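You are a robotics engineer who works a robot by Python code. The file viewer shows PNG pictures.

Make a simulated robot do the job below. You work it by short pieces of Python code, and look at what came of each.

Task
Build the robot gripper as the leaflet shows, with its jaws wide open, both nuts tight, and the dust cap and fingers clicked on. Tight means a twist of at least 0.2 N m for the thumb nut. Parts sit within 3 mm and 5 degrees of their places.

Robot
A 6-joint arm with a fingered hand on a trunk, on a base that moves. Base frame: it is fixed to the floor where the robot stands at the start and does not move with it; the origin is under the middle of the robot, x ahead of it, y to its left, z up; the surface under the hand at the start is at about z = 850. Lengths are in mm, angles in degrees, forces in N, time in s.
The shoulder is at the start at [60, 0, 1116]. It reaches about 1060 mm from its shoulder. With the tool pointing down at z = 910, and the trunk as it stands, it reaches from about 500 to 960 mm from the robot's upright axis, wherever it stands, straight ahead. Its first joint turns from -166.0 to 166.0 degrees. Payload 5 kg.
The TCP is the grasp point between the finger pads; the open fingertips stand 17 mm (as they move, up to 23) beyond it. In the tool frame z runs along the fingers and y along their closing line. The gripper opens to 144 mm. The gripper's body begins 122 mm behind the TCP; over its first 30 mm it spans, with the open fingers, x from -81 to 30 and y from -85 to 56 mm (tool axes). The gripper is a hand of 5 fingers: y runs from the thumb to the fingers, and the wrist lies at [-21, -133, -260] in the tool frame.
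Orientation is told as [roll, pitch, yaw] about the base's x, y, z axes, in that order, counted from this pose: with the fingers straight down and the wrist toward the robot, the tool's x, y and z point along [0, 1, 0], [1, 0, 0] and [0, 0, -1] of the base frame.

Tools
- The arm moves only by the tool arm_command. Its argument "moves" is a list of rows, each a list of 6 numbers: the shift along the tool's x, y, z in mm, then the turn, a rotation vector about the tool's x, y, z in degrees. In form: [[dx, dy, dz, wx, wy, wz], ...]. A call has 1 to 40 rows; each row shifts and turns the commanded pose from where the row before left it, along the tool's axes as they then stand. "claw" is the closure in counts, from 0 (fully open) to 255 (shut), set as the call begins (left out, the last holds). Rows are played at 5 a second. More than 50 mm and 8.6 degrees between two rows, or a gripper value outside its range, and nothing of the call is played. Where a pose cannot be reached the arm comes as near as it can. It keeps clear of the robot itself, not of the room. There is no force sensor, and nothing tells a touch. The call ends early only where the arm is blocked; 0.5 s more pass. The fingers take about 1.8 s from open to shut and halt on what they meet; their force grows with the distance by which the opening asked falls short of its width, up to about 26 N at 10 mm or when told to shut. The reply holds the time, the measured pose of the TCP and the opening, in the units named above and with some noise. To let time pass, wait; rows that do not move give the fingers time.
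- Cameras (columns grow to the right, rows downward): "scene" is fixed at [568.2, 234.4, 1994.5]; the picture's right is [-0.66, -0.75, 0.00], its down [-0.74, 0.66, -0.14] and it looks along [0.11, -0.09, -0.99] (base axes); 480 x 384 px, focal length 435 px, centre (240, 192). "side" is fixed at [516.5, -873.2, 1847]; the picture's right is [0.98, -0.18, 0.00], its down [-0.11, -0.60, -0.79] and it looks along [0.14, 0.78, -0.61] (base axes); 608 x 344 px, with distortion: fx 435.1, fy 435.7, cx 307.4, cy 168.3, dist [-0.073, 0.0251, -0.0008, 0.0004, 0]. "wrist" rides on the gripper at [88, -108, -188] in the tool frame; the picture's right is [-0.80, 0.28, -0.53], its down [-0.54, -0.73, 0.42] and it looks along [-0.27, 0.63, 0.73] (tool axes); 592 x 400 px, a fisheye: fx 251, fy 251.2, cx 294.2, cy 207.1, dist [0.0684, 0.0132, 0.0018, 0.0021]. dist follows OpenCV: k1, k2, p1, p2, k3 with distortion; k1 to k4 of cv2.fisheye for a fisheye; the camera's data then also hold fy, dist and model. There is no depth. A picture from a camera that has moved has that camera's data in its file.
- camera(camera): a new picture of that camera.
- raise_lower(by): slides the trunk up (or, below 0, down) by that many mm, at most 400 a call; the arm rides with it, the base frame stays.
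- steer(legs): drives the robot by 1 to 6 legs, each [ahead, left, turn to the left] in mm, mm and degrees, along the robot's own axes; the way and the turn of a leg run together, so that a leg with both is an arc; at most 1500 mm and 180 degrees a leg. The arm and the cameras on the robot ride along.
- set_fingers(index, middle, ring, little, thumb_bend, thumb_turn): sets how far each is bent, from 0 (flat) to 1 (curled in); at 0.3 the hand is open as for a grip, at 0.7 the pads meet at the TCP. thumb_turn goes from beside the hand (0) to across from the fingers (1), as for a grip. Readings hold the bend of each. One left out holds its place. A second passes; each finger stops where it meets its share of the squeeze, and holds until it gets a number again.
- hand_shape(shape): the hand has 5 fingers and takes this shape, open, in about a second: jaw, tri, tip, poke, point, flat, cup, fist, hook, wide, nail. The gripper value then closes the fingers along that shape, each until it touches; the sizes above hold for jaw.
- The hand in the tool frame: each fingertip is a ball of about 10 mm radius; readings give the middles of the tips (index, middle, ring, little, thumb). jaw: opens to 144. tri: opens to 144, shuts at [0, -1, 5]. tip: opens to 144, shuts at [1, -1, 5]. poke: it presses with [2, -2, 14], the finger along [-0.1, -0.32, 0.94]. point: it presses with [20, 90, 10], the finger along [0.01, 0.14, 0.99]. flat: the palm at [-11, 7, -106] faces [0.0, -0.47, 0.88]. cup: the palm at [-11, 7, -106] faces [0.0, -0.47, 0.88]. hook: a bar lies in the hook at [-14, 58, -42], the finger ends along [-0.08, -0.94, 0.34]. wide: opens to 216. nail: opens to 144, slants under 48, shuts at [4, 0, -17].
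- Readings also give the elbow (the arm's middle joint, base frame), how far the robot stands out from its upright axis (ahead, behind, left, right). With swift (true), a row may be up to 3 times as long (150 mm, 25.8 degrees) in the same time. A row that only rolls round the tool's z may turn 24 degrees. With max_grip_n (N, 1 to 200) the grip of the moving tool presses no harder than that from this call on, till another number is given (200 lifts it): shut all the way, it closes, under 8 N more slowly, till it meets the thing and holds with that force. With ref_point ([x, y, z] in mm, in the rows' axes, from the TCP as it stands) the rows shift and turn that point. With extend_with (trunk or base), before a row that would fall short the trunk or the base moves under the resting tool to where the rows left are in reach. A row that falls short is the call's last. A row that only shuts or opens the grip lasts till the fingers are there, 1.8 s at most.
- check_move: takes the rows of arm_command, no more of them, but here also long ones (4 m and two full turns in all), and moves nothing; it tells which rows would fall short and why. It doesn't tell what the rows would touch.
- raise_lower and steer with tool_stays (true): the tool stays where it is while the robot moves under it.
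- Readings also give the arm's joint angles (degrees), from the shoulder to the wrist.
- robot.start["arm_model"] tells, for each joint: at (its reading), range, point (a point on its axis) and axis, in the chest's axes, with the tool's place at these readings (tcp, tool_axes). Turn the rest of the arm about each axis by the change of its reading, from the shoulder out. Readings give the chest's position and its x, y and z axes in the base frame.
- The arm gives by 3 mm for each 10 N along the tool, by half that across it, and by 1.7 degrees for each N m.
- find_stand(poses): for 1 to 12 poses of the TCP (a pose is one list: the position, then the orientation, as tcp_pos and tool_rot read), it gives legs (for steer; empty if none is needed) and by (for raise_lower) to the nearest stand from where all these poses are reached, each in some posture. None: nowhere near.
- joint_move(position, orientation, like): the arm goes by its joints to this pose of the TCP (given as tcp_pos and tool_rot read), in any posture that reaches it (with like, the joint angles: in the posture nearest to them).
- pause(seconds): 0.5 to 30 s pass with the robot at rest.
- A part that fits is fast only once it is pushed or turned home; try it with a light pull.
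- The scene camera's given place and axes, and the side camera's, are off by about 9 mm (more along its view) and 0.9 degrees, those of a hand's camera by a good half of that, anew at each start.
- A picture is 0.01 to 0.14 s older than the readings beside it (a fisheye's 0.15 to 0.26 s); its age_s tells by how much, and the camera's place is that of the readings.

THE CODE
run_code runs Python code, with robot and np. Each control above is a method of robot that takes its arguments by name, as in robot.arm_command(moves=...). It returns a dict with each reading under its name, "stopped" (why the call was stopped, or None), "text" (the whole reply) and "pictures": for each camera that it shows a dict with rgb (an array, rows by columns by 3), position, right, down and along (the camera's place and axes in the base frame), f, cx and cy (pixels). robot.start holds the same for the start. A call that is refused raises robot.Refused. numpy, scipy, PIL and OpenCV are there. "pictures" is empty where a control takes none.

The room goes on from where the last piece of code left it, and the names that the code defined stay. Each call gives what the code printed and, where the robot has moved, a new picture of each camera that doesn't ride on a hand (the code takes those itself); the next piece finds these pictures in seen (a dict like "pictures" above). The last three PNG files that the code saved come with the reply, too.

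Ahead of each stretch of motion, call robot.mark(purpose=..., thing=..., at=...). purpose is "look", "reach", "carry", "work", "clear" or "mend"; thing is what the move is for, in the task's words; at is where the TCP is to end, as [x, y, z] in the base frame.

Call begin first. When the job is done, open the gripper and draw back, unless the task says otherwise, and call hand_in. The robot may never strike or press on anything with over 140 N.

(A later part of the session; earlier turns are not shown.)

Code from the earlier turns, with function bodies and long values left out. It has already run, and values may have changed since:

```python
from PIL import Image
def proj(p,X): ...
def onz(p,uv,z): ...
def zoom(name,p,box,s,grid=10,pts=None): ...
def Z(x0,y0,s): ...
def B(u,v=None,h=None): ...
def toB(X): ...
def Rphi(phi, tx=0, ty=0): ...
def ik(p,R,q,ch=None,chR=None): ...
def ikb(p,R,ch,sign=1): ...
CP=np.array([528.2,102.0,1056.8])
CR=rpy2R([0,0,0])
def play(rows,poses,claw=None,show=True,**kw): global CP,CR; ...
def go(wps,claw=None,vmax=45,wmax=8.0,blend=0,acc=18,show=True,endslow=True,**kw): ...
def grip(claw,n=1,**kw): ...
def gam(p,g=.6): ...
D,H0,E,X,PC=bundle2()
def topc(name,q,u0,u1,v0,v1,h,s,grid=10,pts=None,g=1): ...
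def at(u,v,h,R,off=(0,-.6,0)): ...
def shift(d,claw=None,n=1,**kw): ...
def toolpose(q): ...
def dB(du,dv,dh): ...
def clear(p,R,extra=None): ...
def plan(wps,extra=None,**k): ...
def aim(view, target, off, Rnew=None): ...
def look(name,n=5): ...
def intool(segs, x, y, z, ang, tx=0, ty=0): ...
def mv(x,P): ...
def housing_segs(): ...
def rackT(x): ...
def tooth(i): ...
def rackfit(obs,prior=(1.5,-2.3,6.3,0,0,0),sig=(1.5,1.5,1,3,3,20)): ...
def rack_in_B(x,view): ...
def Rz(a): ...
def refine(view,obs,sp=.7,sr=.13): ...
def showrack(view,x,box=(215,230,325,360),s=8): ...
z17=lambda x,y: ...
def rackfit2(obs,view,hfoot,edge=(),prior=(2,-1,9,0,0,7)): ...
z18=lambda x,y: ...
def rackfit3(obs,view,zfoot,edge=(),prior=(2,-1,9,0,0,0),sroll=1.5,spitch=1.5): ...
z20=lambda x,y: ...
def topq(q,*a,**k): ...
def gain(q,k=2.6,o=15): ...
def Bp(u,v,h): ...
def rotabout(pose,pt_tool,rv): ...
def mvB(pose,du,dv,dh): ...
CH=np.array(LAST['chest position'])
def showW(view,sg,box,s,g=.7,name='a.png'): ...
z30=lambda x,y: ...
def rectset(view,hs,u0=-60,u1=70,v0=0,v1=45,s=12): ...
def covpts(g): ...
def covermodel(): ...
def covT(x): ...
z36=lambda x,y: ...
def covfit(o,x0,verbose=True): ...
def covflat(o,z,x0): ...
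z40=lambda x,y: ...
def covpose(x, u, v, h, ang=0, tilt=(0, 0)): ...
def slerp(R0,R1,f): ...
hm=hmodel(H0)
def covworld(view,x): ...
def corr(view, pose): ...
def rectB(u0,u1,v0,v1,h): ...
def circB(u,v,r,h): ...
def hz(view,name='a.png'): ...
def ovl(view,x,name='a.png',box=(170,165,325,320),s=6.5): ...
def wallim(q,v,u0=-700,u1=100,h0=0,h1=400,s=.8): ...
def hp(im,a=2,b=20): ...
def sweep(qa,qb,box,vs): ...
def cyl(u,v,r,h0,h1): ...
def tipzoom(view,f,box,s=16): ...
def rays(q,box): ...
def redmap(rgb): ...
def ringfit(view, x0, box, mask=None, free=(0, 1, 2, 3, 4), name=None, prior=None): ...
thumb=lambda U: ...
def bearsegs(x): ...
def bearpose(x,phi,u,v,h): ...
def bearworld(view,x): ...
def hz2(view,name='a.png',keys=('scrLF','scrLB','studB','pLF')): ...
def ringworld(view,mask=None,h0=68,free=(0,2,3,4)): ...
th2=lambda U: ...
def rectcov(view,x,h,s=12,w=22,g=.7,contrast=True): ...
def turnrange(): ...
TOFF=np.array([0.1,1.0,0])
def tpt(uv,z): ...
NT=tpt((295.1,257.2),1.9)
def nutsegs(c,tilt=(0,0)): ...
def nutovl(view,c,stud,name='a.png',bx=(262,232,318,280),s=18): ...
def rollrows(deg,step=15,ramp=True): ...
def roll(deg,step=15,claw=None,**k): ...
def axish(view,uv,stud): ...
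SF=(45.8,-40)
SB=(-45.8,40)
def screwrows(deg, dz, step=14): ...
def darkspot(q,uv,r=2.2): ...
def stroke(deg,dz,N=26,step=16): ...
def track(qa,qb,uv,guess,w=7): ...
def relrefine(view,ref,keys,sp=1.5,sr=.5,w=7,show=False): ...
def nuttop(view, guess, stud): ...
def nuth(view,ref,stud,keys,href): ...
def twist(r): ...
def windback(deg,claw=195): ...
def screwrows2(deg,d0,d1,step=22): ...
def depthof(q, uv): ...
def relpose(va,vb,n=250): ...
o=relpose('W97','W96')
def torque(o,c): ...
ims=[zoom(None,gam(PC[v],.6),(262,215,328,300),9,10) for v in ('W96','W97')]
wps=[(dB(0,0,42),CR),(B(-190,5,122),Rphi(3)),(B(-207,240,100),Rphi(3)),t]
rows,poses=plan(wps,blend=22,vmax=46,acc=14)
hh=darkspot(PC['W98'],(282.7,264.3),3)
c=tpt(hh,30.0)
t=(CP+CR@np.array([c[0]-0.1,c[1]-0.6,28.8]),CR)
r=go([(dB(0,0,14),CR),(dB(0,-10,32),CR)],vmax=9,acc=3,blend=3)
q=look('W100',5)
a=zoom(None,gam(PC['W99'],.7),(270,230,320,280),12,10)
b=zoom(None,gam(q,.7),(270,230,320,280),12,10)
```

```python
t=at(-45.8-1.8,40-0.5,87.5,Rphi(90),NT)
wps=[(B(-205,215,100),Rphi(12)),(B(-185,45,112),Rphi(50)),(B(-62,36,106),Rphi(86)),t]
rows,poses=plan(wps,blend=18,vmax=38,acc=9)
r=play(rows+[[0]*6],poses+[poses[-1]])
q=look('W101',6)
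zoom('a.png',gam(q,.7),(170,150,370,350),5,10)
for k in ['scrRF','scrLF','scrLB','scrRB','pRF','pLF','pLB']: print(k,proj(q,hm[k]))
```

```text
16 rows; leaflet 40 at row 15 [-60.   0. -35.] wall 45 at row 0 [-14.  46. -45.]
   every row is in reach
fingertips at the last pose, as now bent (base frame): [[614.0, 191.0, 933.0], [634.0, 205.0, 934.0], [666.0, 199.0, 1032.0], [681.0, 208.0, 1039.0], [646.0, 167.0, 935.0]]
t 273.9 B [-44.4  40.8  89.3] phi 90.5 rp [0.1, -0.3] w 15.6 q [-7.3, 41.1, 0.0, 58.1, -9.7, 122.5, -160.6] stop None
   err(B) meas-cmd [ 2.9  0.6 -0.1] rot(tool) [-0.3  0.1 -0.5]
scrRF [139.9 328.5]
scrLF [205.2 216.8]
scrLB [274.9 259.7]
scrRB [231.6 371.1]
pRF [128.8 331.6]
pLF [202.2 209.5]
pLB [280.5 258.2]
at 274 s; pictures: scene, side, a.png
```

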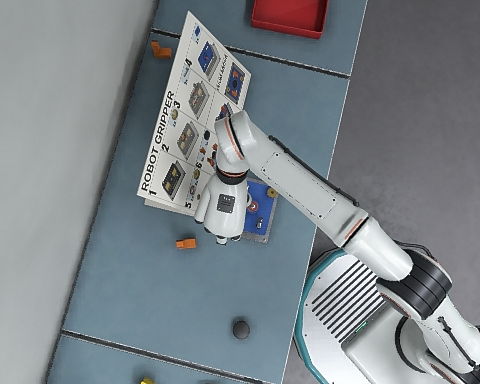

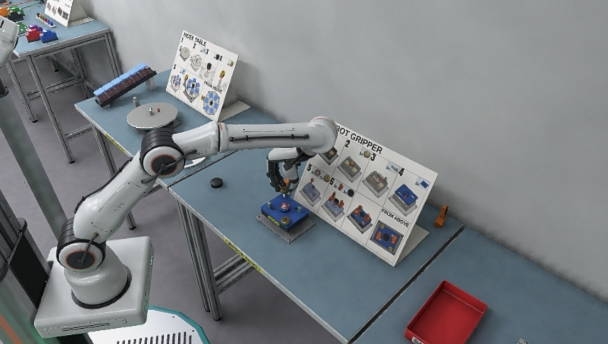

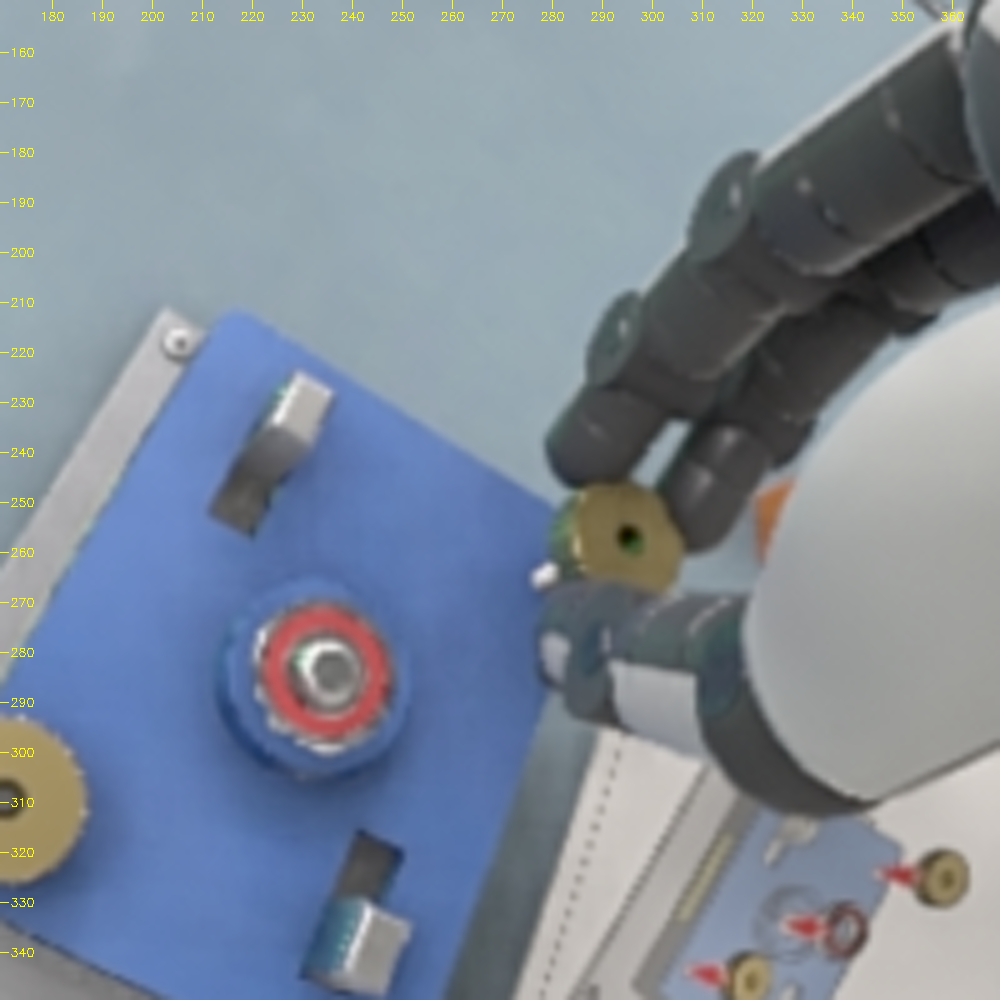

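```python
z=Z(170,150,5);q=PC['W101']
zoom('b.png',gam(q,.7),(120,290,260,385),7,10)
o={'scrLF':darkspot(q,z(181,343),1.5),'pLF':z(164,307),(0,0,68.7):z(331,672),(-20,-31.9,52.3):z(208,513),(-20,-21.1,52.3):z(252,538),(20,21.1,52.3):z(362,829),(20,31.9,52.3):z(405,853),'scrRF':darkspot(q,(140.3,329.5),2),'scrRB':darkspot(q,(232,372),2)}
print(o)
refine('W101',o)
NT2=tpt(darkspot(q,(295.4,257.4),3.2),1.9);print(NT2)
nutovl('W101',NT,SB)
```

```text
{'scrLF': (np.float64(205.8297790528969), np.float64(218.73288704287143)), 'pLF': (202.3, 210.9), (0, 0, 68.7): (235.7, 283.9), (-20, -31.9, 52.3): (211.1, 252.1), (-20, -21.1, 52.3): (219.9, 257.1), (20, 21.1, 52.3): (241.9, 315.3), (20, 31.9, 52.3): (250.5, 320.1), 'scrRF': (np.float64(140.78771822076237), np.float64(330.8039191453913)), 'scrRB': (np.float64(233.02152441918827), np.float64(373.1093093056251))}
W101 corr [-1.4 -1.1  0.7  0.1  0.   0.1] res 1.0625503580139082 tool [-45.   39.2  88.7] cmd [-47.3  40.2  89.4]
[0.7 0.6 1.9]
nut top [-45.3  38.4  86.8] bottom [-45.4  38.4  71.8]
at 274 s; pictures: b.png, a.png
```

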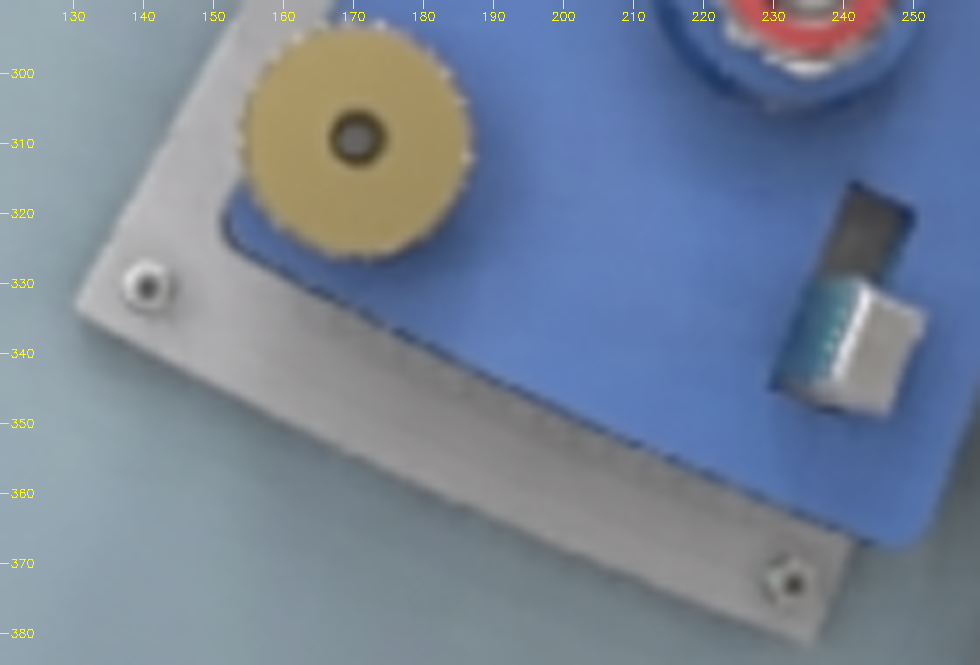

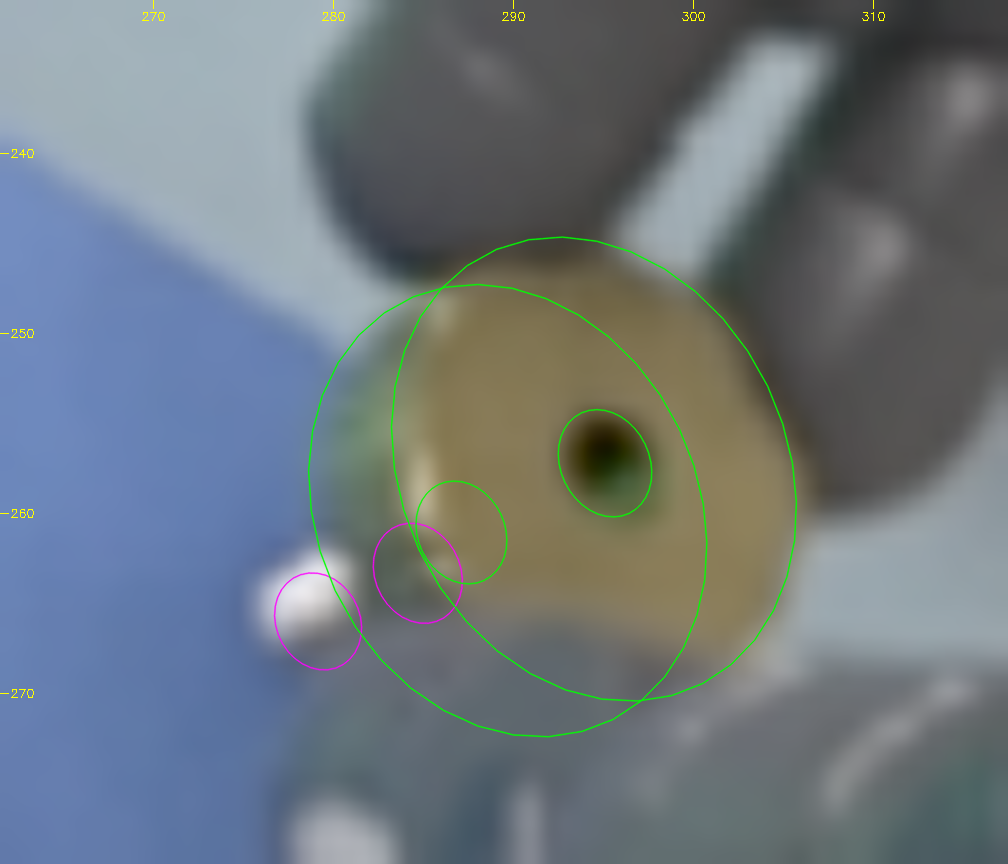

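```python
def bright(q,uv,r=3):
    g=q['rgb'].min(2);x,y=uv
    for it in range(3):
        x0,y0=int(round(x)),int(round(y));Y,X_=np.mgrid[y0-5:y0+6,x0-5:x0+6];G=g[y0-5:y0+6,x0-5:x0+6]
        w=np.clip(G-0.6*G.max(),0,None)*(np.hypot(X_-x,Y-y)<r);x,y=(w*X_).sum()/w.sum(),(w*Y).sum()/w.sum()
    return (x,y)
for v,g,S in (('W73',(277.6,263.4),SF),('W101',(278.2,264.5),SB)):
    b=bright(PC[v],g);p,R=toolpose(PC[v]);T=R.T@(onz(PC[v],b,850+54)-B(S[0],S[1],54));print(v,np.round(b,2).tolist(),'highlight minus model, tool axes',T.round(2).tolist())
r=go([(dB(-0.8,1.2,-3),CR),(dB(-0.8,1.2,-6.8),CR)],vmax=3,acc=2)
q=look('W102',6)
KB2=['scrLF','pLF','scrRF','scrRB',(0,0,68.7),(-20,-26.5,52.3),(20,26.5,52.3),(-42,-26.5,71),(45.8,-40,68.5)]
relrefine('W102','W101',KB2,w=6)
nutovl('W102',NT,SB)
```

```text
W73 [277.91, 263.11] highlight minus model, tool axes [1.92, -0.42, 0.01]
W101 [278.54, 264.24] highlight minus model, tool axes [2.06, 0.6, 0.01]
t 275.0 B [-45.6  41.2  83. ] phi 90.3 rp [0.2, 0.0] w 17.3 q [-7.5, 41.5, 0.0, 58.3, -9.3, 121.6, -160.1] stop None
   err(B) meas-cmd [ 2.5 -0.2  0.4] rot(tool) [ 0.   0.2 -0.3]
9 of 9
W102 corr [-0.5  1.1  0.9  0.1 -0.2 -0. ] res 0.1712748951341041 tool [-45.2  41.   82.1] cmd [-48.1  41.4  82.6]
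nut top [-45.5  40.3  80.2] bottom [-45.5  40.2  65.2]
at 275 s; pictures: scene, side, a.png
```

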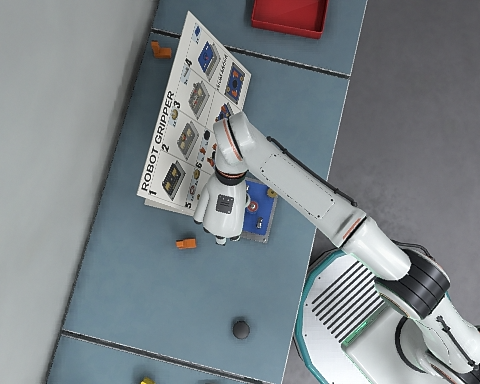

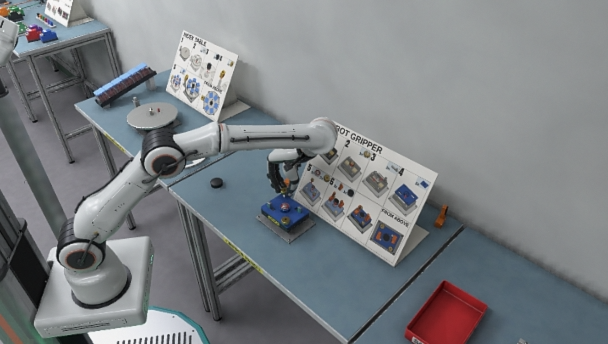

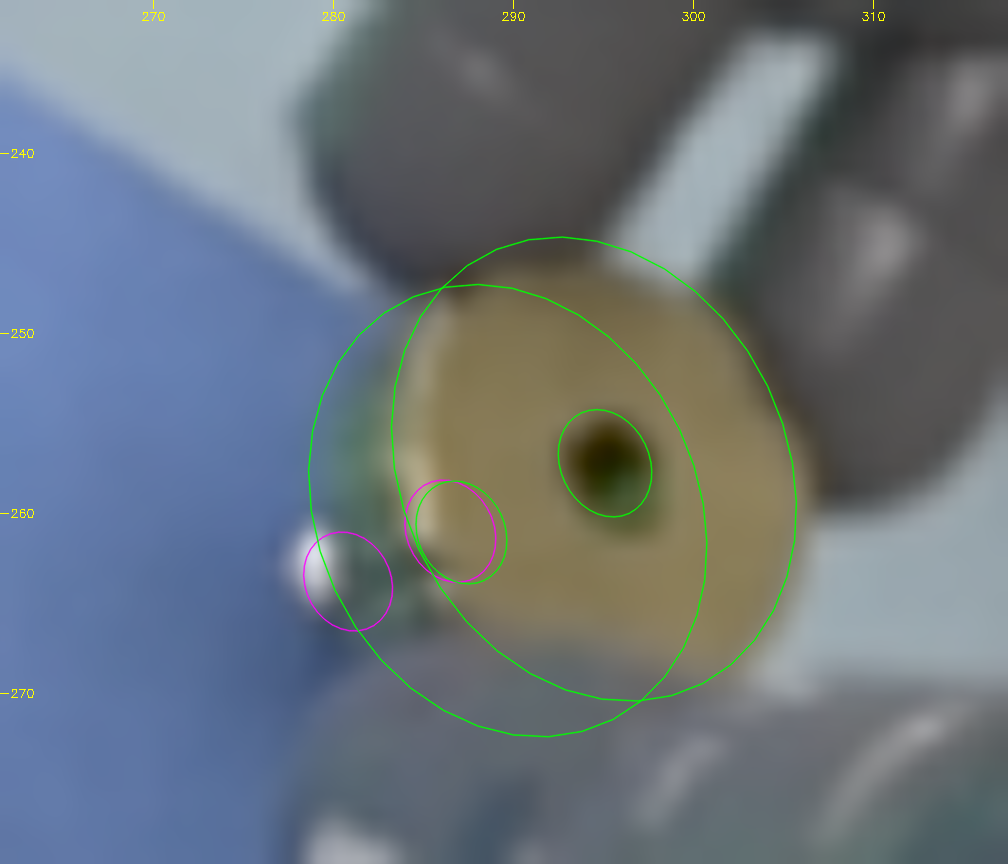

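```python
r=go([(dB(-1.0,-0.3,-0.6),CR),(dB(-1.0,-0.3,-9.2),CR)],vmax=1.8,acc=1.2)
print(r['fingertips'])
q=look('W103',6)
relrefine('W103','W101',KB2,w=6)
hB0=nuttop('W103',(295.8,257.8),SB)
nutovl('W103',NT,SB)
def turnrangeB():
    qq,e=ikb(B(-45.8,40,70),Rphi(60),CH)
    for ph in (95,60,40,20,-110,-120,-130,-140,-150):
        p,R=B(-45.8,40,70),Rphi(ph);qq,e=ik(p,R,ikb(p,R,CH)[0],CH,np.eye(3));c=clear(p,R);print(ph,qq,'leaf %.0f'%c[0],c[2])
turnrangeB()
```

```text
t 276.8 B [-46.6  41.4  75.2] phi 90.3 rp [0.1, 0.0] w 16.4 q [-7.6, 41.4, 0.0, 59.6, -8.3, 119.9, -159.8] stop None
   err(B) meas-cmd [2.5 0.3 1.8] rot(tool) [ 0.   0.1 -0.3]
[[13.4, 15.8, 5.5], [-12.1, 15.7, 5.2], [-35.2, -6.0, -93.5], [-52.4, -7.8, -99.7], [0.1, -22.1, 4.4]]
9 of 9
W103 corr [-0.7  1.1  1.5  0.3 -0.3  0.1] res 0.18385772195244954 tool [-46.3  40.5  72.6] cmd [-49.1  41.1  73.4]
   hole [295.42, 257.59] W103 nut top h 71.52 miss [-0.13, -0.17]
nut top [-46.6  39.8  70.7] bottom [-46.7  39.6  55.7]
95 [  -8.1   43.4   57.3  -11.8  123.5 -165.1] leaf 31 [-60.   0. -35.]
60 [  -5.1   29.4   79.6   12.3   89.2 -127.8] leaf 21 [-64.  38. -42.]
40 [  -5.2   21.7   90.8   21.1   70.7 -107.9] leaf 25 [-64.  38. -42.]
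20 [ -7.   15.1 100.1  25.   52.7 -85.1] leaf 36 [-64.  38. -42.]
-110 [-30.8  28.4  81.  -66.8 100.7  83. ] leaf 58 [  0. -20.   4.]
-120 [-30.3  32.4  75.  -68.6 110.1  84.8] leaf 46 [  88. -108. -188.]
-130 [-29.6  36.4  68.7 -70.8 119.8  86. ] leaf 27 [ 100. -135. -215.]
-140 [-28.5  40.4  62.2 -73.6 129.9  86.4] leaf 16 [ 100. -135. -215.]
-150 [-27.3  44.5  55.5 -77.5 140.8  85.8] leaf 16 [ 100. -135. -215.]
at 277 s; pictures: scene, side, a.png
```

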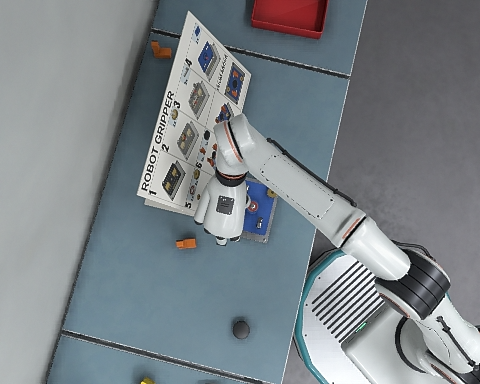

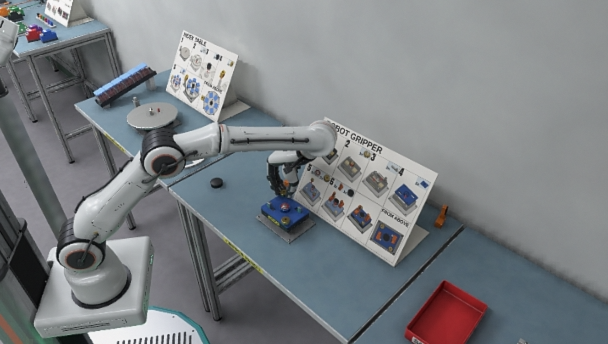

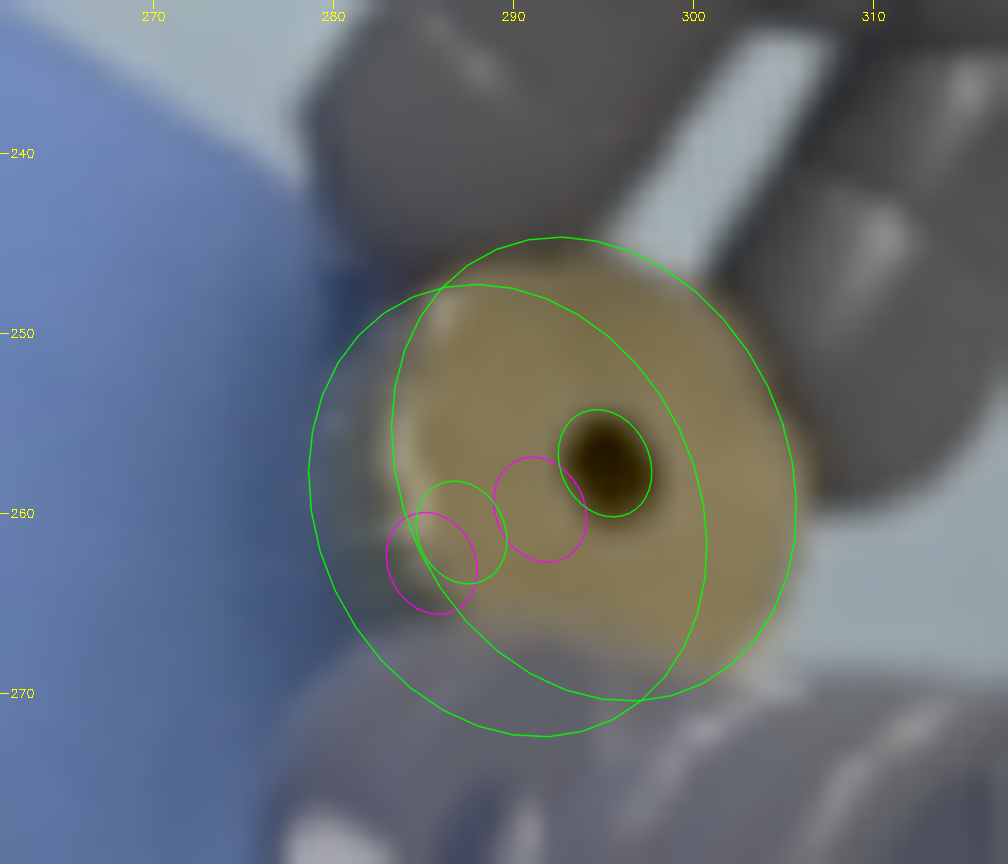

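```python
robot.mark(purpose='work',thing='thumb nut',at=B(-45.8,40,70).tolist())
rows,poses=screwrows(213,0.6,17)
print(robot.check_move(moves=rows)['text'][:60], min(clear(p,R)[0] for p,R in poses))
r=play(rows,poses);f=r['fingertips'];print(f[0],f[1],f[4],'twist',twist(r))
look('W104',3)
r=windback(217)
q=look('W105',6)
relrefine('W105','W101',KB2,w=6);hB1=nuttop('W105',proj(PC['W105'],B(-45.8,40,71)),SB)
a=zoom(None,gam(PC['W104'],.6),(235,180,335,320),6,10);b=zoom(None,gam(PC['W105'],.6),(235,180,335,320),6,10)
Image.fromarray(np.hstack([a,b])).save('a.png')
```

```text
every row is in reach
fingertips at the last pose, as now be 22.530424475896808
t 280.6 B [-47.   41.5  75.3] phi -122.5 rp [0.2, -0.1] w 15.7 q [-30.2, 32.9, 0.0, 73.3, -69.5, 112.9, 84.9] stop None
   err(B) meas-cmd [2.1 0.3 2.5] rot(tool) [-0.1  0.2 -0.5]
[11.2, 16.1, 5.7] [-12.4, 17.7, 5.2] [-0.5, -20.5, 3.7] twist -0.10000000000000053
t 285.3 B [-47.2  41.8  74. ] phi 94.2 rp [-0.2, 0.0] w 33.8 q [-8.1, 42.8, 0.0, 57.6, -11.1, 123.1, -164.2] stop None
   err(B) meas-cmd [1.8 0.7 1.2] rot(tool) [-0.  -0.2 -0.2]
9 of 9
W105 corr [-1.7  0.5  0.9  0.1 -0.  -0.3] res 0.6194628642573434 tool [-46.7  41.8  71.5] cmd [-49.1  41.1  72.8]
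   hole [294.74, 256.97] W105 nut top h 71.25 miss [-0.07, -0.1]
at 285 s; pictures: scene, side, a.png
```

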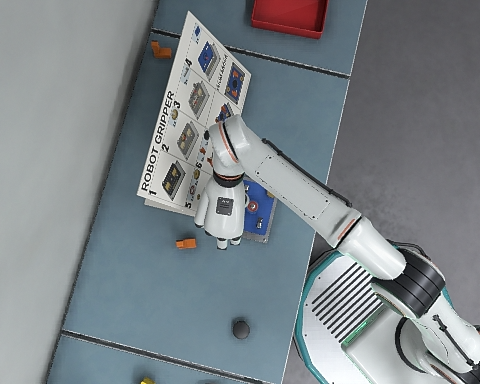

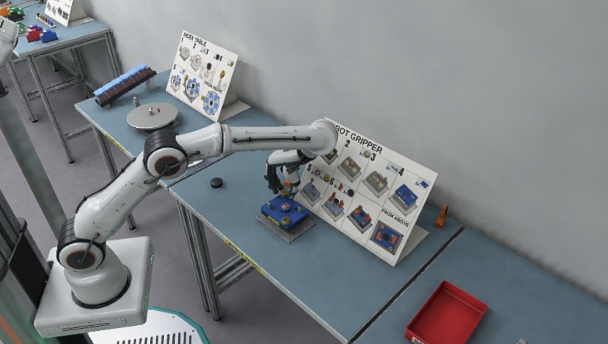

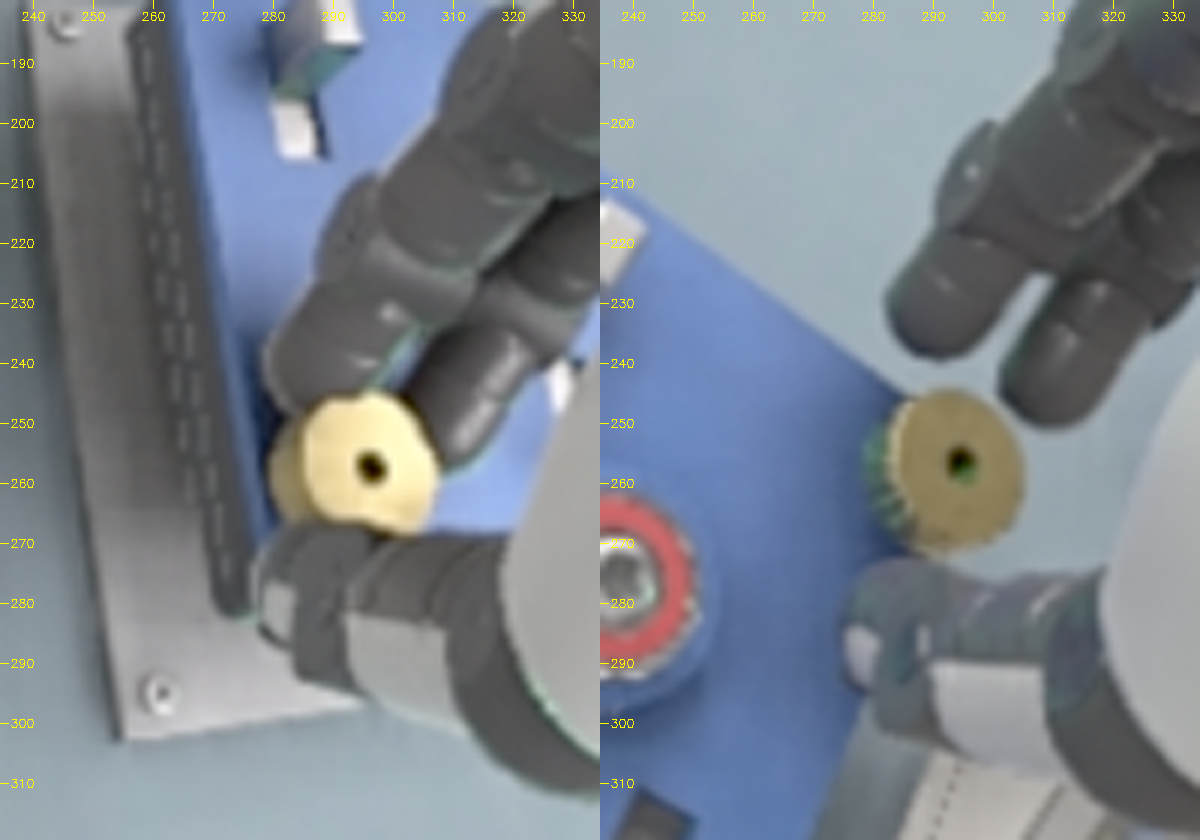

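```python
turned=213;hs=[]
for k in range(3):
    r=stroke(217,0.7,16,19);turned+=217;tw=twist(r);eh=(np.array(r['tcp_pos'])-CP)[2];print('twist %.1f'%tw,'turned',turned)
    if abs(tw)>3 or eh>4 or r['stopped']:break
    r=windback(217)
    nm='W%d'%(106+k);look(nm,5);hs.append(nuth(nm,'W105',SB,KB2,hB1))
zoom('a.png',gam(PC[nm],.6),(235,180,335,320),6,10)
```

```text
t 290.1 B [-47.2  39.3  72.1] phi -122.8 rp [0.1, -0.1] w 14.8 q [-30.2, 33.0, 0.0, 73.5, -69.3, 112.9, 85.1] stop None
   err(B) meas-cmd [ 1.9 -1.8 -0. ] rot(tool) [-0.1  0.1 -0.2]
   tips [12.7, 16.3, 6.6] [-11.9, 14.5, 5.9] [0.1, -21.1, 3.9] [0.66, 0.67, 1.0, 1.0, 0.64, 1.0]
twist 0.3 turned 430
t 294.9 B [-46.4  42.1  71.5] phi 94.4 rp [-0.1, -0.2] w 35.3 q [-8.1, 43.1, 0.0, 57.1, -11.5, 123.7, -164.8] stop None
   err(B) meas-cmd [ 2.7  1.  -0.6] rot(tool) [-0.2 -0.1 -0.4]
9 of 9
W106 corr [-0.6 -0.4  0.9  0.  -0.  -0.2] res 0.269491115018468 tool [-46.3  41.7  70.9] cmd [-49.1  41.1  72.1]
   match 0.99 W106 nut top h 70.61 miss [0.08, 0.11]
t 299.7 B [-47.8  38.8  71. ] phi -122.6 rp [0.2, 0.0] w 14.7 q [-30.1, 32.9, 0.0, 73.7, -69.1, 112.5, 85.2] stop None
   err(B) meas-cmd [ 1.3 -2.3 -0.4] rot(tool) [ 0.   0.2 -0.4]
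   tips [12.3, 15.8, 6.1] [-12.0, 14.7, 6.6] [0.1, -21.3, 4.2] [0.66, 0.67, 1.0, 1.0, 0.64, 1.0]
twist 0.1 turned 647
t 304.5 B [-47.3  41.4  71.8] phi 94.5 rp [-0.1, 0.1] w 34.4 q [-8.1, 42.9, 0.0, 57.5, -11.6, 123.4, -164.7] stop None
   err(B) meas-cmd [1.8 0.3 0.4] rot(tool) [ 0.1 -0.1 -0.5]
9 of 9
W107 corr [-0.9  0.   1.1  0.  -0.1 -0.2] res 0.1888742702383297 tool [-46.4  40.6  70.6] cmd [-49.1  41.1  71.4]
   match 0.97 W107 nut top h 70.10 miss [-0.07, -0.09]
t 309.7 B [-47.2  41.2  71.3] phi -122.6 rp [0.2, 0.0] w 15.0 q [-30.2, 33.0, 0.0, 73.6, -69.1, 112.5, 85.3] stop None
   err(B) meas-cmd [1.9 0.1 0.6] rot(tool) [ 0.   0.2 -0.4]
   tips [11.8, 15.2, 6.2] [-12.9, 16.5, 6.1] [0.1, -19.6, 4.1] [0.66, 0.67, 1.0, 1.0, 0.65, 1.0]
twist -0.6 turned 864
t 314.9 B [-47.7  41.3  71.3] phi 94.3 rp [-0.1, 0.0] w 33.9 q [-8.1, 42.7, 0.0, 58.0, -11.1, 122.8, -164.3] stop None
   err(B) meas-cmd [1.4 0.2 0.6] rot(tool) [-0.  -0.1 -0.3]
9 of 9
W108 corr [-0.8  1.6  1.2  0.1 -0.1  0.1] res 0.12360496103895002 tool [-46.4  41.2  69.5] cmd [-49.1  41.1  70.7]
   match 0.99 W108 nut top h 69.33 miss [-0.02, -0.02]
at 315 s; pictures: scene, side, a.png
```

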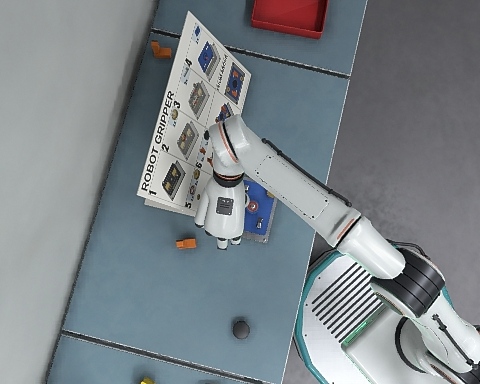

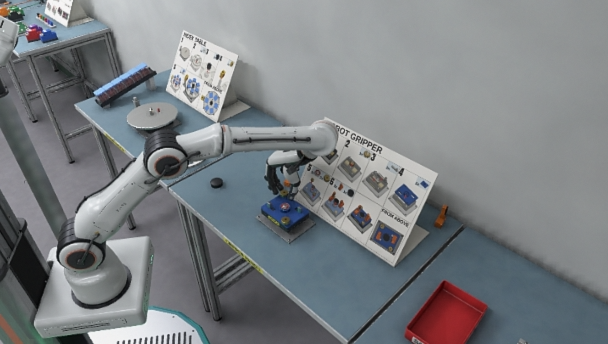

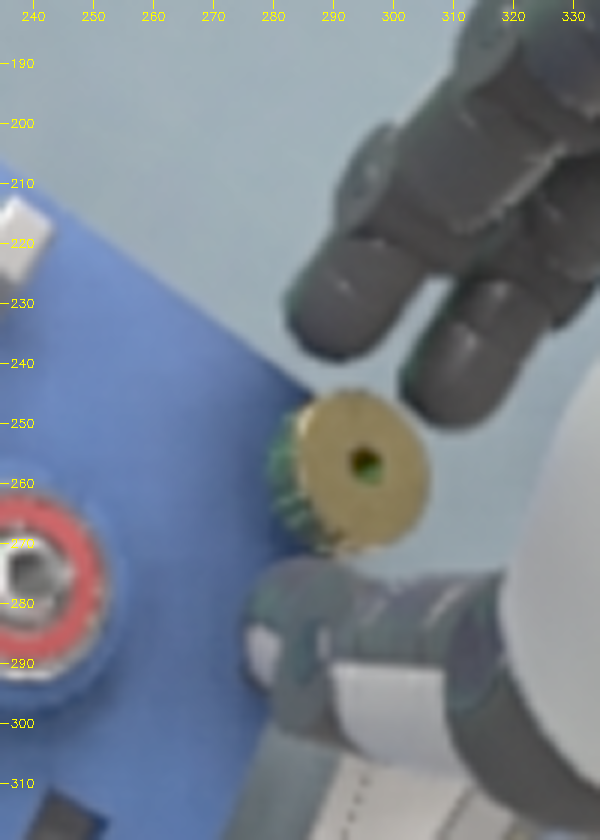

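```python
for k in range(2):
    r=stroke(217,0.35,16,19);turned+=217;tw=twist(r);eh=(np.array(r['tcp_pos'])-CP)[2];print('twist %.1f'%tw,'turned',turned)
    if abs(tw)>2.5 or eh>3 or r['stopped']:break
    r=windback(217)
    nm='W%d'%(109+k);look(nm,5);hs.append(nuth(nm,'W105',SB,KB2,hB1))
zoom('a.png',gam(PC[nm],.6),(235,180,335,320),6,10)
```

```text
t 319.6 B [-48.1  41.6  70. ] phi -122.3 rp [0.3, -0.1] w 12.3 q [-30.3, 32.9, 0.0, 73.8, -69.1, 112.2, 85.5] stop None
   err(B) meas-cmd [ 1.   0.5 -0.4] rot(tool) [-0.1  0.3 -0.7]
   tips [12.5, 14.2, 7.0] [-12.9, 14.1, 4.7] [1.6, -18.2, 4.9] [0.68, 0.68, 1.0, 1.0, 0.66, 1.0]
twist -1.8 turned 1081
t 324.4 B [-48.5  41.8  69.9] phi 94.5 rp [0.0, 0.0] w 35.6 q [-8.2, 42.7, 0.0, 57.9, -11.2, 122.9, -164.4] stop None
   err(B) meas-cmd [ 0.6  0.6 -0.5] rot(tool) [ 0.   0.  -0.5]
9 of 9
W109 corr [-1.9 -0.8  1.1 -0.2 -0.2 -0.2] res 0.25311641788510997 tool [-46.8  40.4  69.2] cmd [-49.1  41.1  70.4]
   match 0.97 W109 nut top h 68.54 miss [0.05, 0.07]
t 329.1 B [-47.4  41.7  70.4] phi -122.3 rp [0.3, 0.0] w 12.0 q [-30.3, 32.9, 0.0, 73.9, -69.0, 112.0, 85.6] stop None
   err(B) meas-cmd [1.6 0.6 0.4] rot(tool) [ 0.   0.3 -0.7]
   tips [12.4, 13.0, 5.0] [-11.3, 14.9, 5.2] [1.7, -17.5, 3.6] [0.69, 0.68, 1.0, 1.0, 0.66, 1.0]
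twist -1.2 turned 1298
t 333.8 B [-45.7  40.6  71.1] phi 94.7 rp [-0.1, 0.2] w 35.0 q [-8.1, 42.7, 0.0, 58.0, -11.3, 122.9, -164.7] stop None
   err(B) meas-cmd [ 3.4 -0.5  1.1] rot(tool) [ 0.2 -0.1 -0.7]
9 of 9
W110 corr [-1.9 -0.1  1.7 -0.1  0.2 -0. ] res 0.27374837613209024 tool [-45.9  40.2  69.3] cmd [-49.1  41.1  70. ]
   match 0.95 W110 nut top h 68.41 miss [0.03, 0.04]
at 334 s; pictures: scene, side, a.png
```

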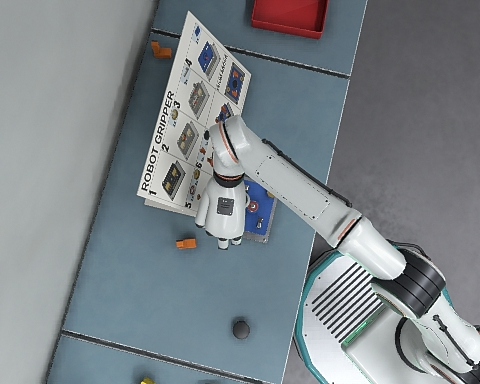

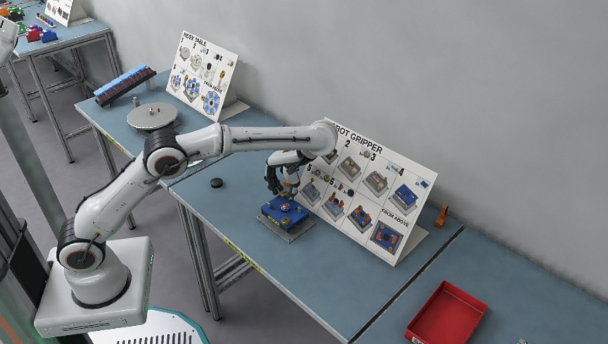

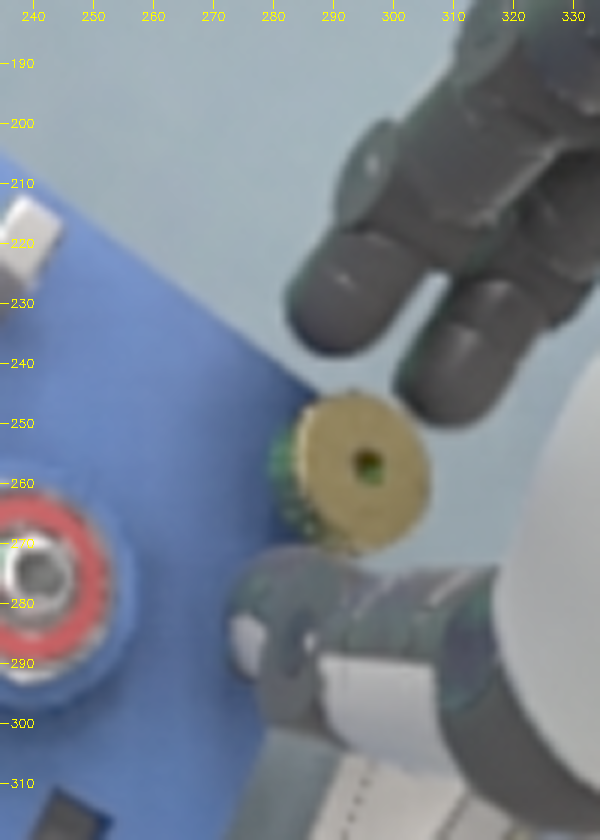

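```python
def state(r):
    f=np.array(r['fingertips']);e=CR.T@(np.array(r['tcp_pos'])-CP)
    print('   tips',f[0],f[1],f[4],'twist %.1f'%twist(r),'tool err',e)
r=shift([0,0,-0.4],claw=255,n=3,max_grip_n=19);state(r)
ims=[zoom(None,gam(look('W111',3),.6),(262,215,328,300),5,10)]
for k in range(3):
    rows,poses=rollrows(70,15);r=play(rows,poses);state(r);turned+=70
    ims.append(zoom(None,gam(look('W%d'%(112+k),3),.6),(262,215,328,300),5,10))
    if abs(twist(r))>2.8 or (np.array(r['tcp_pos'])-CP)[2]>3:break
print(turned)
Image.fromarray(np.hstack(ims)).save('a.png')
```

```text
t 335.5 B [-45.9  40.6  70. ] phi 94.5 rp [0.1, 0.4] w 13.9 q [-8.2, 42.9, 0.0, 57.5, -11.7, 123.3, -164.5] stop None
   err(B) meas-cmd [ 3.1 -0.6 -0.4] rot(tool) [ 0.4  0.1 -0.5]
   tips [12.6, 17.1, 6.7] [0.2, -20.5, 4.7]
   tips [12.6 17.1  6.7] [-13.3  15.6   6.1] [  0.2 -20.5   4.7] twist -0.6 tool err [ 0.8 -3.1  0.4]
t 337.1 B [-47.2  40.3  72. ] phi 24.5 rp [0.0, 0.3] w 13.9 q [-6.6, 16.4, 0.0, 97.8, 24.1, 57.2, -90.2] stop None
   err(B) meas-cmd [ 1.9 -0.8  1.6] rot(tool) [ 0.3 -0.  -0.5]
   tips [11.8 16.3  5.2] [-13.3  15.6   6.1] [ -1.8 -19.5   4.1] twist 1.1 tool err [-1.4 -1.5 -1.6]
t 339.0 B [-47.7  40.6  71.8] phi -45.3 rp [0.1, 0.0] w 13.5 q [-23.2, 8.6, 0.0, 108.0, -44.8, 42.1, 45.6] stop None
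   err(B) meas-cmd [ 1.4 -0.6  1.4] rot(tool) [ 0.   0.1 -0.7]
   tips [12.8 16.6  5. ] [-13.3  15.6   6.1] [  0.4 -20.    3.5] twist -0.7 tool err [-1.4  0.6 -1.4]
t 340.7 B [-47.4  42.1  69.6] phi -115.2 rp [0.4, -0.2] w 13.6 q [-30.8, 30.1, 0.0, 78.3, -67.7, 105.3, 84.6] stop None
   err(B) meas-cmd [ 1.7  1.  -0.8] rot(tool) [-0.2  0.4 -0.8]
   tips [12.1 12.4  3.3] [-13.3  13.3   3.8] [  3.3 -16.2   2.9] twist -3.9 tool err [1.6 1.1 0.8]
1508
at 341 s; pictures: scene, side, a.png
```

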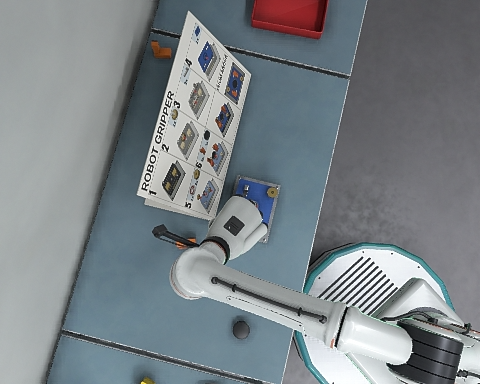

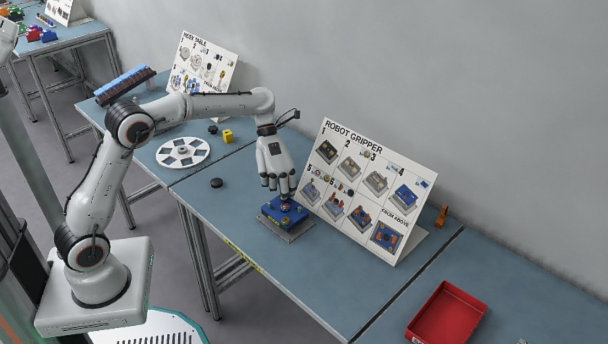

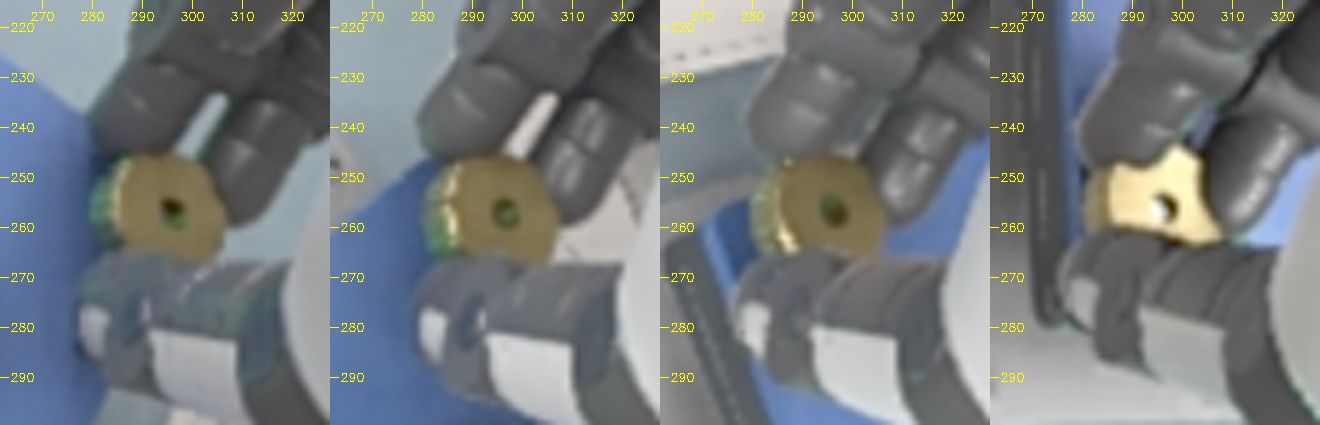

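```python
r=windback(209)
look('W115',5);hs.append(nuth('W115','W105',SB,KB2,hB1));state(r)
r=shift([0,0,0.2],claw=255,n=3,max_grip_n=19);state(r)
ims=[zoom(None,gam(look('W116',3),.6),(262,215,328,300),5,10)]
for k in range(3):
    rows,poses=rollrows(55,14);r=play(rows,poses);state(r);turned+=55
    ims.append(zoom(None,gam(look('W%d'%(117+k),4),.6),(262,215,328,300),5,10))
    if abs(twist(r))>2.8 or (np.array(r['tcp_pos'])-CP)[2]>3:break
print(turned)
Image.fromarray(np.hstack(ims)).save('a.png')
```

```text
t 345.5 B [-46.5  41.1  71.1] phi 93.6 rp [-0.3, 0.2] w 34.0 q [-8.1, 42.1, 0.0, 58.9, -10.2, 121.5, -163.3] stop None
   err(B) meas-cmd [ 2.5 -0.   0.7] rot(tool) [ 0.2 -0.3 -0.6]
9 of 9
W115 corr [-1.5 -0.3  1.8 -0.2  0.   0.1] res 0.3088062015223443 tool [-46.5  40.5  69. ] cmd [-49.1  41.1  70.4]
   match 0.98 W115 nut top h 67.59 miss [-0.17, -0.22]
   tips [11.9 27.2  6.1] [-13.9  27.1   6.4] [  0.2 -27.8   4.5] twist -1.2 tool err [ 0.2 -2.5 -0.7]
t 347.2 B [-46.4  40.6  70.7] phi 93.5 rp [0.0, 0.2] w 9.3 q [-8.0, 42.4, 0.0, 58.5, -10.6, 121.9, -163.2] stop None
   err(B) meas-cmd [ 2.7 -0.5  0.5] rot(tool) [ 0.2 -0.  -0.5]
   tips [13.9, 10.9, 5.3] [1.6, -16.9, 3.0]
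   tips [13.9 10.9  5.3] [-12.1  12.9   3.7] [  1.6 -16.9   3. ] twist -0.7 tool err [ 0.6 -2.7 -0.5]
t 348.7 B [-43.9  40.5  71.7] phi 38.5 rp [0.0, -0.2] w 8.2 q [-5.0, 21.0, 0.0, 91.5, 21.5, 69.7, -106.7] stop None
   err(B) meas-cmd [ 5.2 -0.6  1.5] rot(tool) [-0.2  0.  -0.5]
   tips [14.3 11.7  6.2] [-13.4  11.    3.8] [ -3.4 -16.4   2.6] twist 3.9 tool err [-3.7 -3.7 -1.5]
1563
at 349 s; pictures: scene, side, a.png
```

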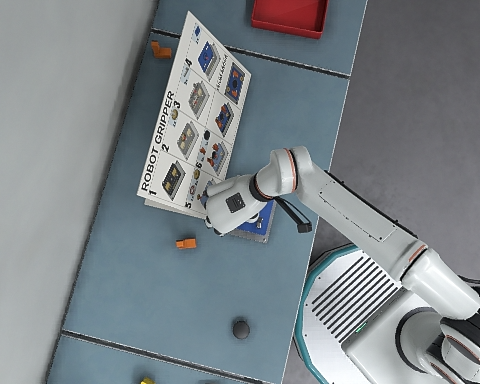

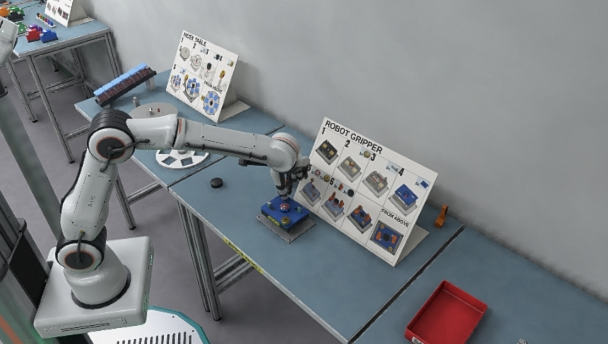

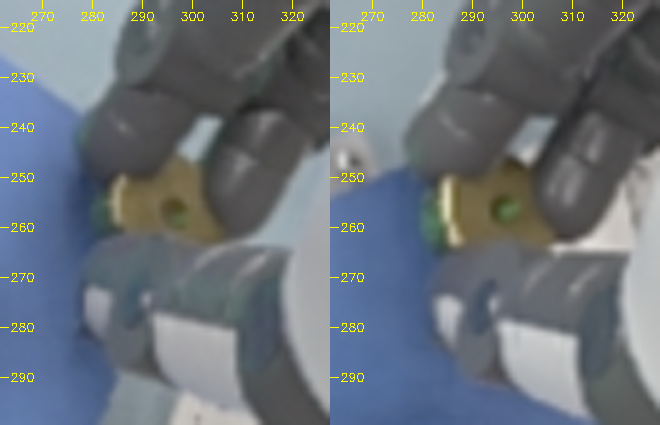

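```python
r=grip(192,2)
look('W120',6)
o=relpose('W120','W117')
c=tpt(darkspot(PC['W120'],proj(PC['W120'],B(-45.8,40,68)),3),1.2);print(c,darkspot(PC['W120'],proj(PC['W120'],B(-45.8,40,68)),3));torque(o,c-o[:3])
ims=[zoom(None,gam(PC[v],.6),(262,215,328,300),9,10) for v in ('W117','W120')]
Image.fromarray(np.hstack(ims)).save('a.png')
```

```text
t 350.4 B [-47.8  40.9  70.9] phi 38.6 rp [0.0, 0.1] w 36.6 q [-5.3, 21.0, 0.0, 91.5, 21.3, 69.6, -106.3] stop None
   err(B) meas-cmd [ 1.3 -0.2  0.7] rot(tool) [ 0.1 -0.  -0.6]
   tips [13.2, 27.5, 6.3] [-1.1, -29.7, 4.0] bend [0.6, 0.6, 0.95, 0.96, 0.6, 1.0]
W120 -> W117 121 pts, tool shift [-0.47, -1.6, -0.54] turn [-0.144, 0.302, -0.209] median res 0.16
[ 0.1 -0.1  1.2] (np.float64(295.9069595907206), np.float64(257.7335474645566))
force on hand [-3.1, -10.7] moment at TCP -0.123 about the nut 0.122 N m
at 350 s; pictures: scene, side, a.png
```

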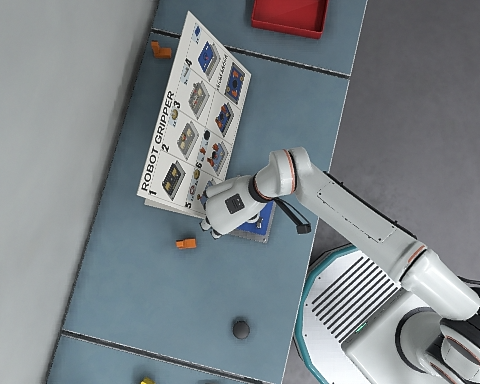

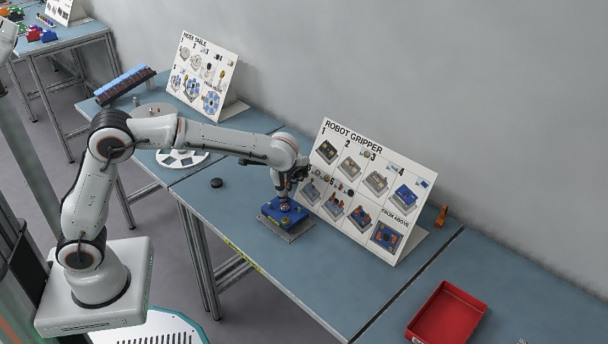

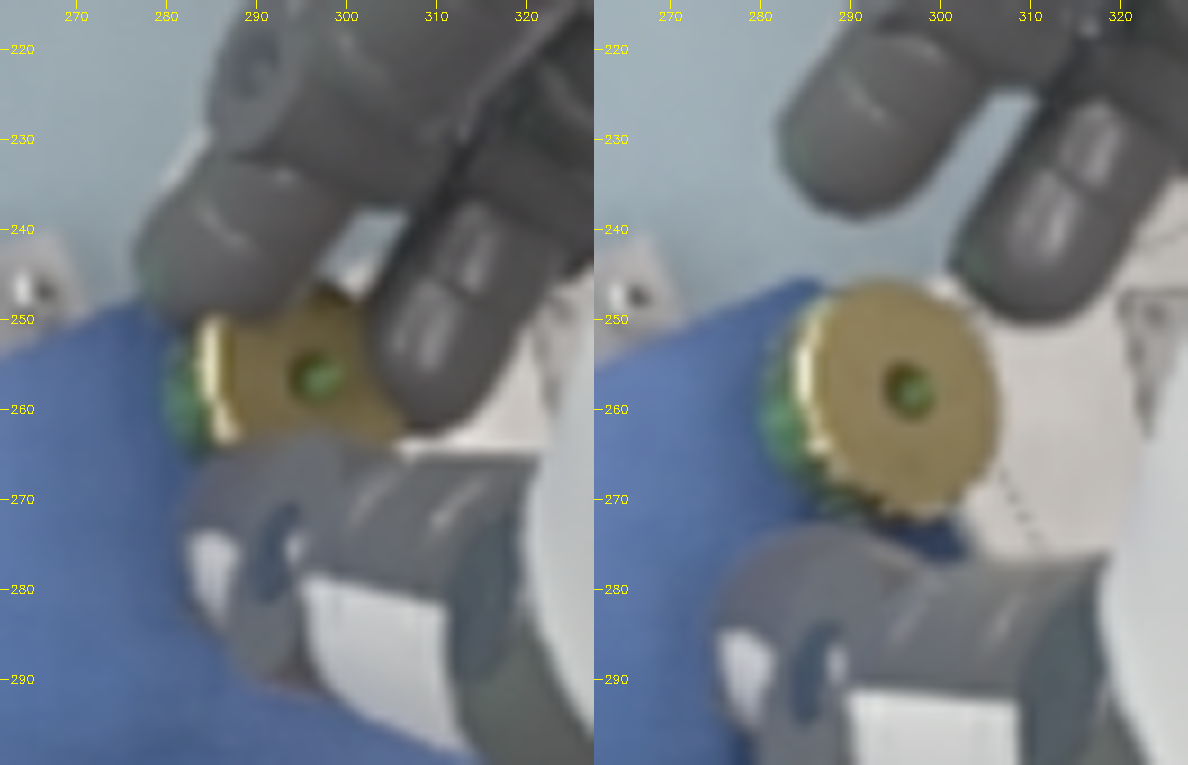

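```python
r=shift([0,0,1.9],claw=255,n=4,max_grip_n=19);state(r)
rows,poses=rollrows(36,8)
r=play(rows+[[0]*6],poses+[poses[-1]]);state(r);turned+=36
look('W121',6)
zoom('a.png',gam(PC['W121'],.6),(262,215,328,300),9,10)
o=relpose('W120','W121') if False else None
```

```text
t 351.6 B [-46.1  40.5  71. ] phi 38.6 rp [-0.1, 0.1] w 10.0 q [-5.3, 21.0, 0.0, 91.5, 21.4, 69.6, -106.3] stop None
   err(B) meas-cmd [ 3.  -0.6  2.7] rot(tool) [ 0.1 -0.1 -0.6]
   tips [13.1, 12.2, 5.1] [0.3, -20.3, 3.1]
   tips [13.1 12.2  5.1] [-12.2  14.1   6.1] [  0.3 -20.3   3.1] twist 0.2 tool err [-2.  -2.3 -2.7]
t 353.6 B [-41.1  39.   71.5] phi 2.6 rp [-0.3, -0.4] w 4.9 q [-9.9, 10.4, 0.0, 106.0, 20.4, 38.6, -58.9] stop None
   err(B) meas-cmd [ 7.9 -2.1  3.2] rot(tool) [-0.4 -0.3 -0.6]
   tips [14.1 15.1  7. ] [-13.7   3.2   0.8] [ -7.1 -12.5   1.7] twist 7.3 tool err [-7.9 -2.4 -3.2]
at 354 s; pictures: scene, side, a.png
```

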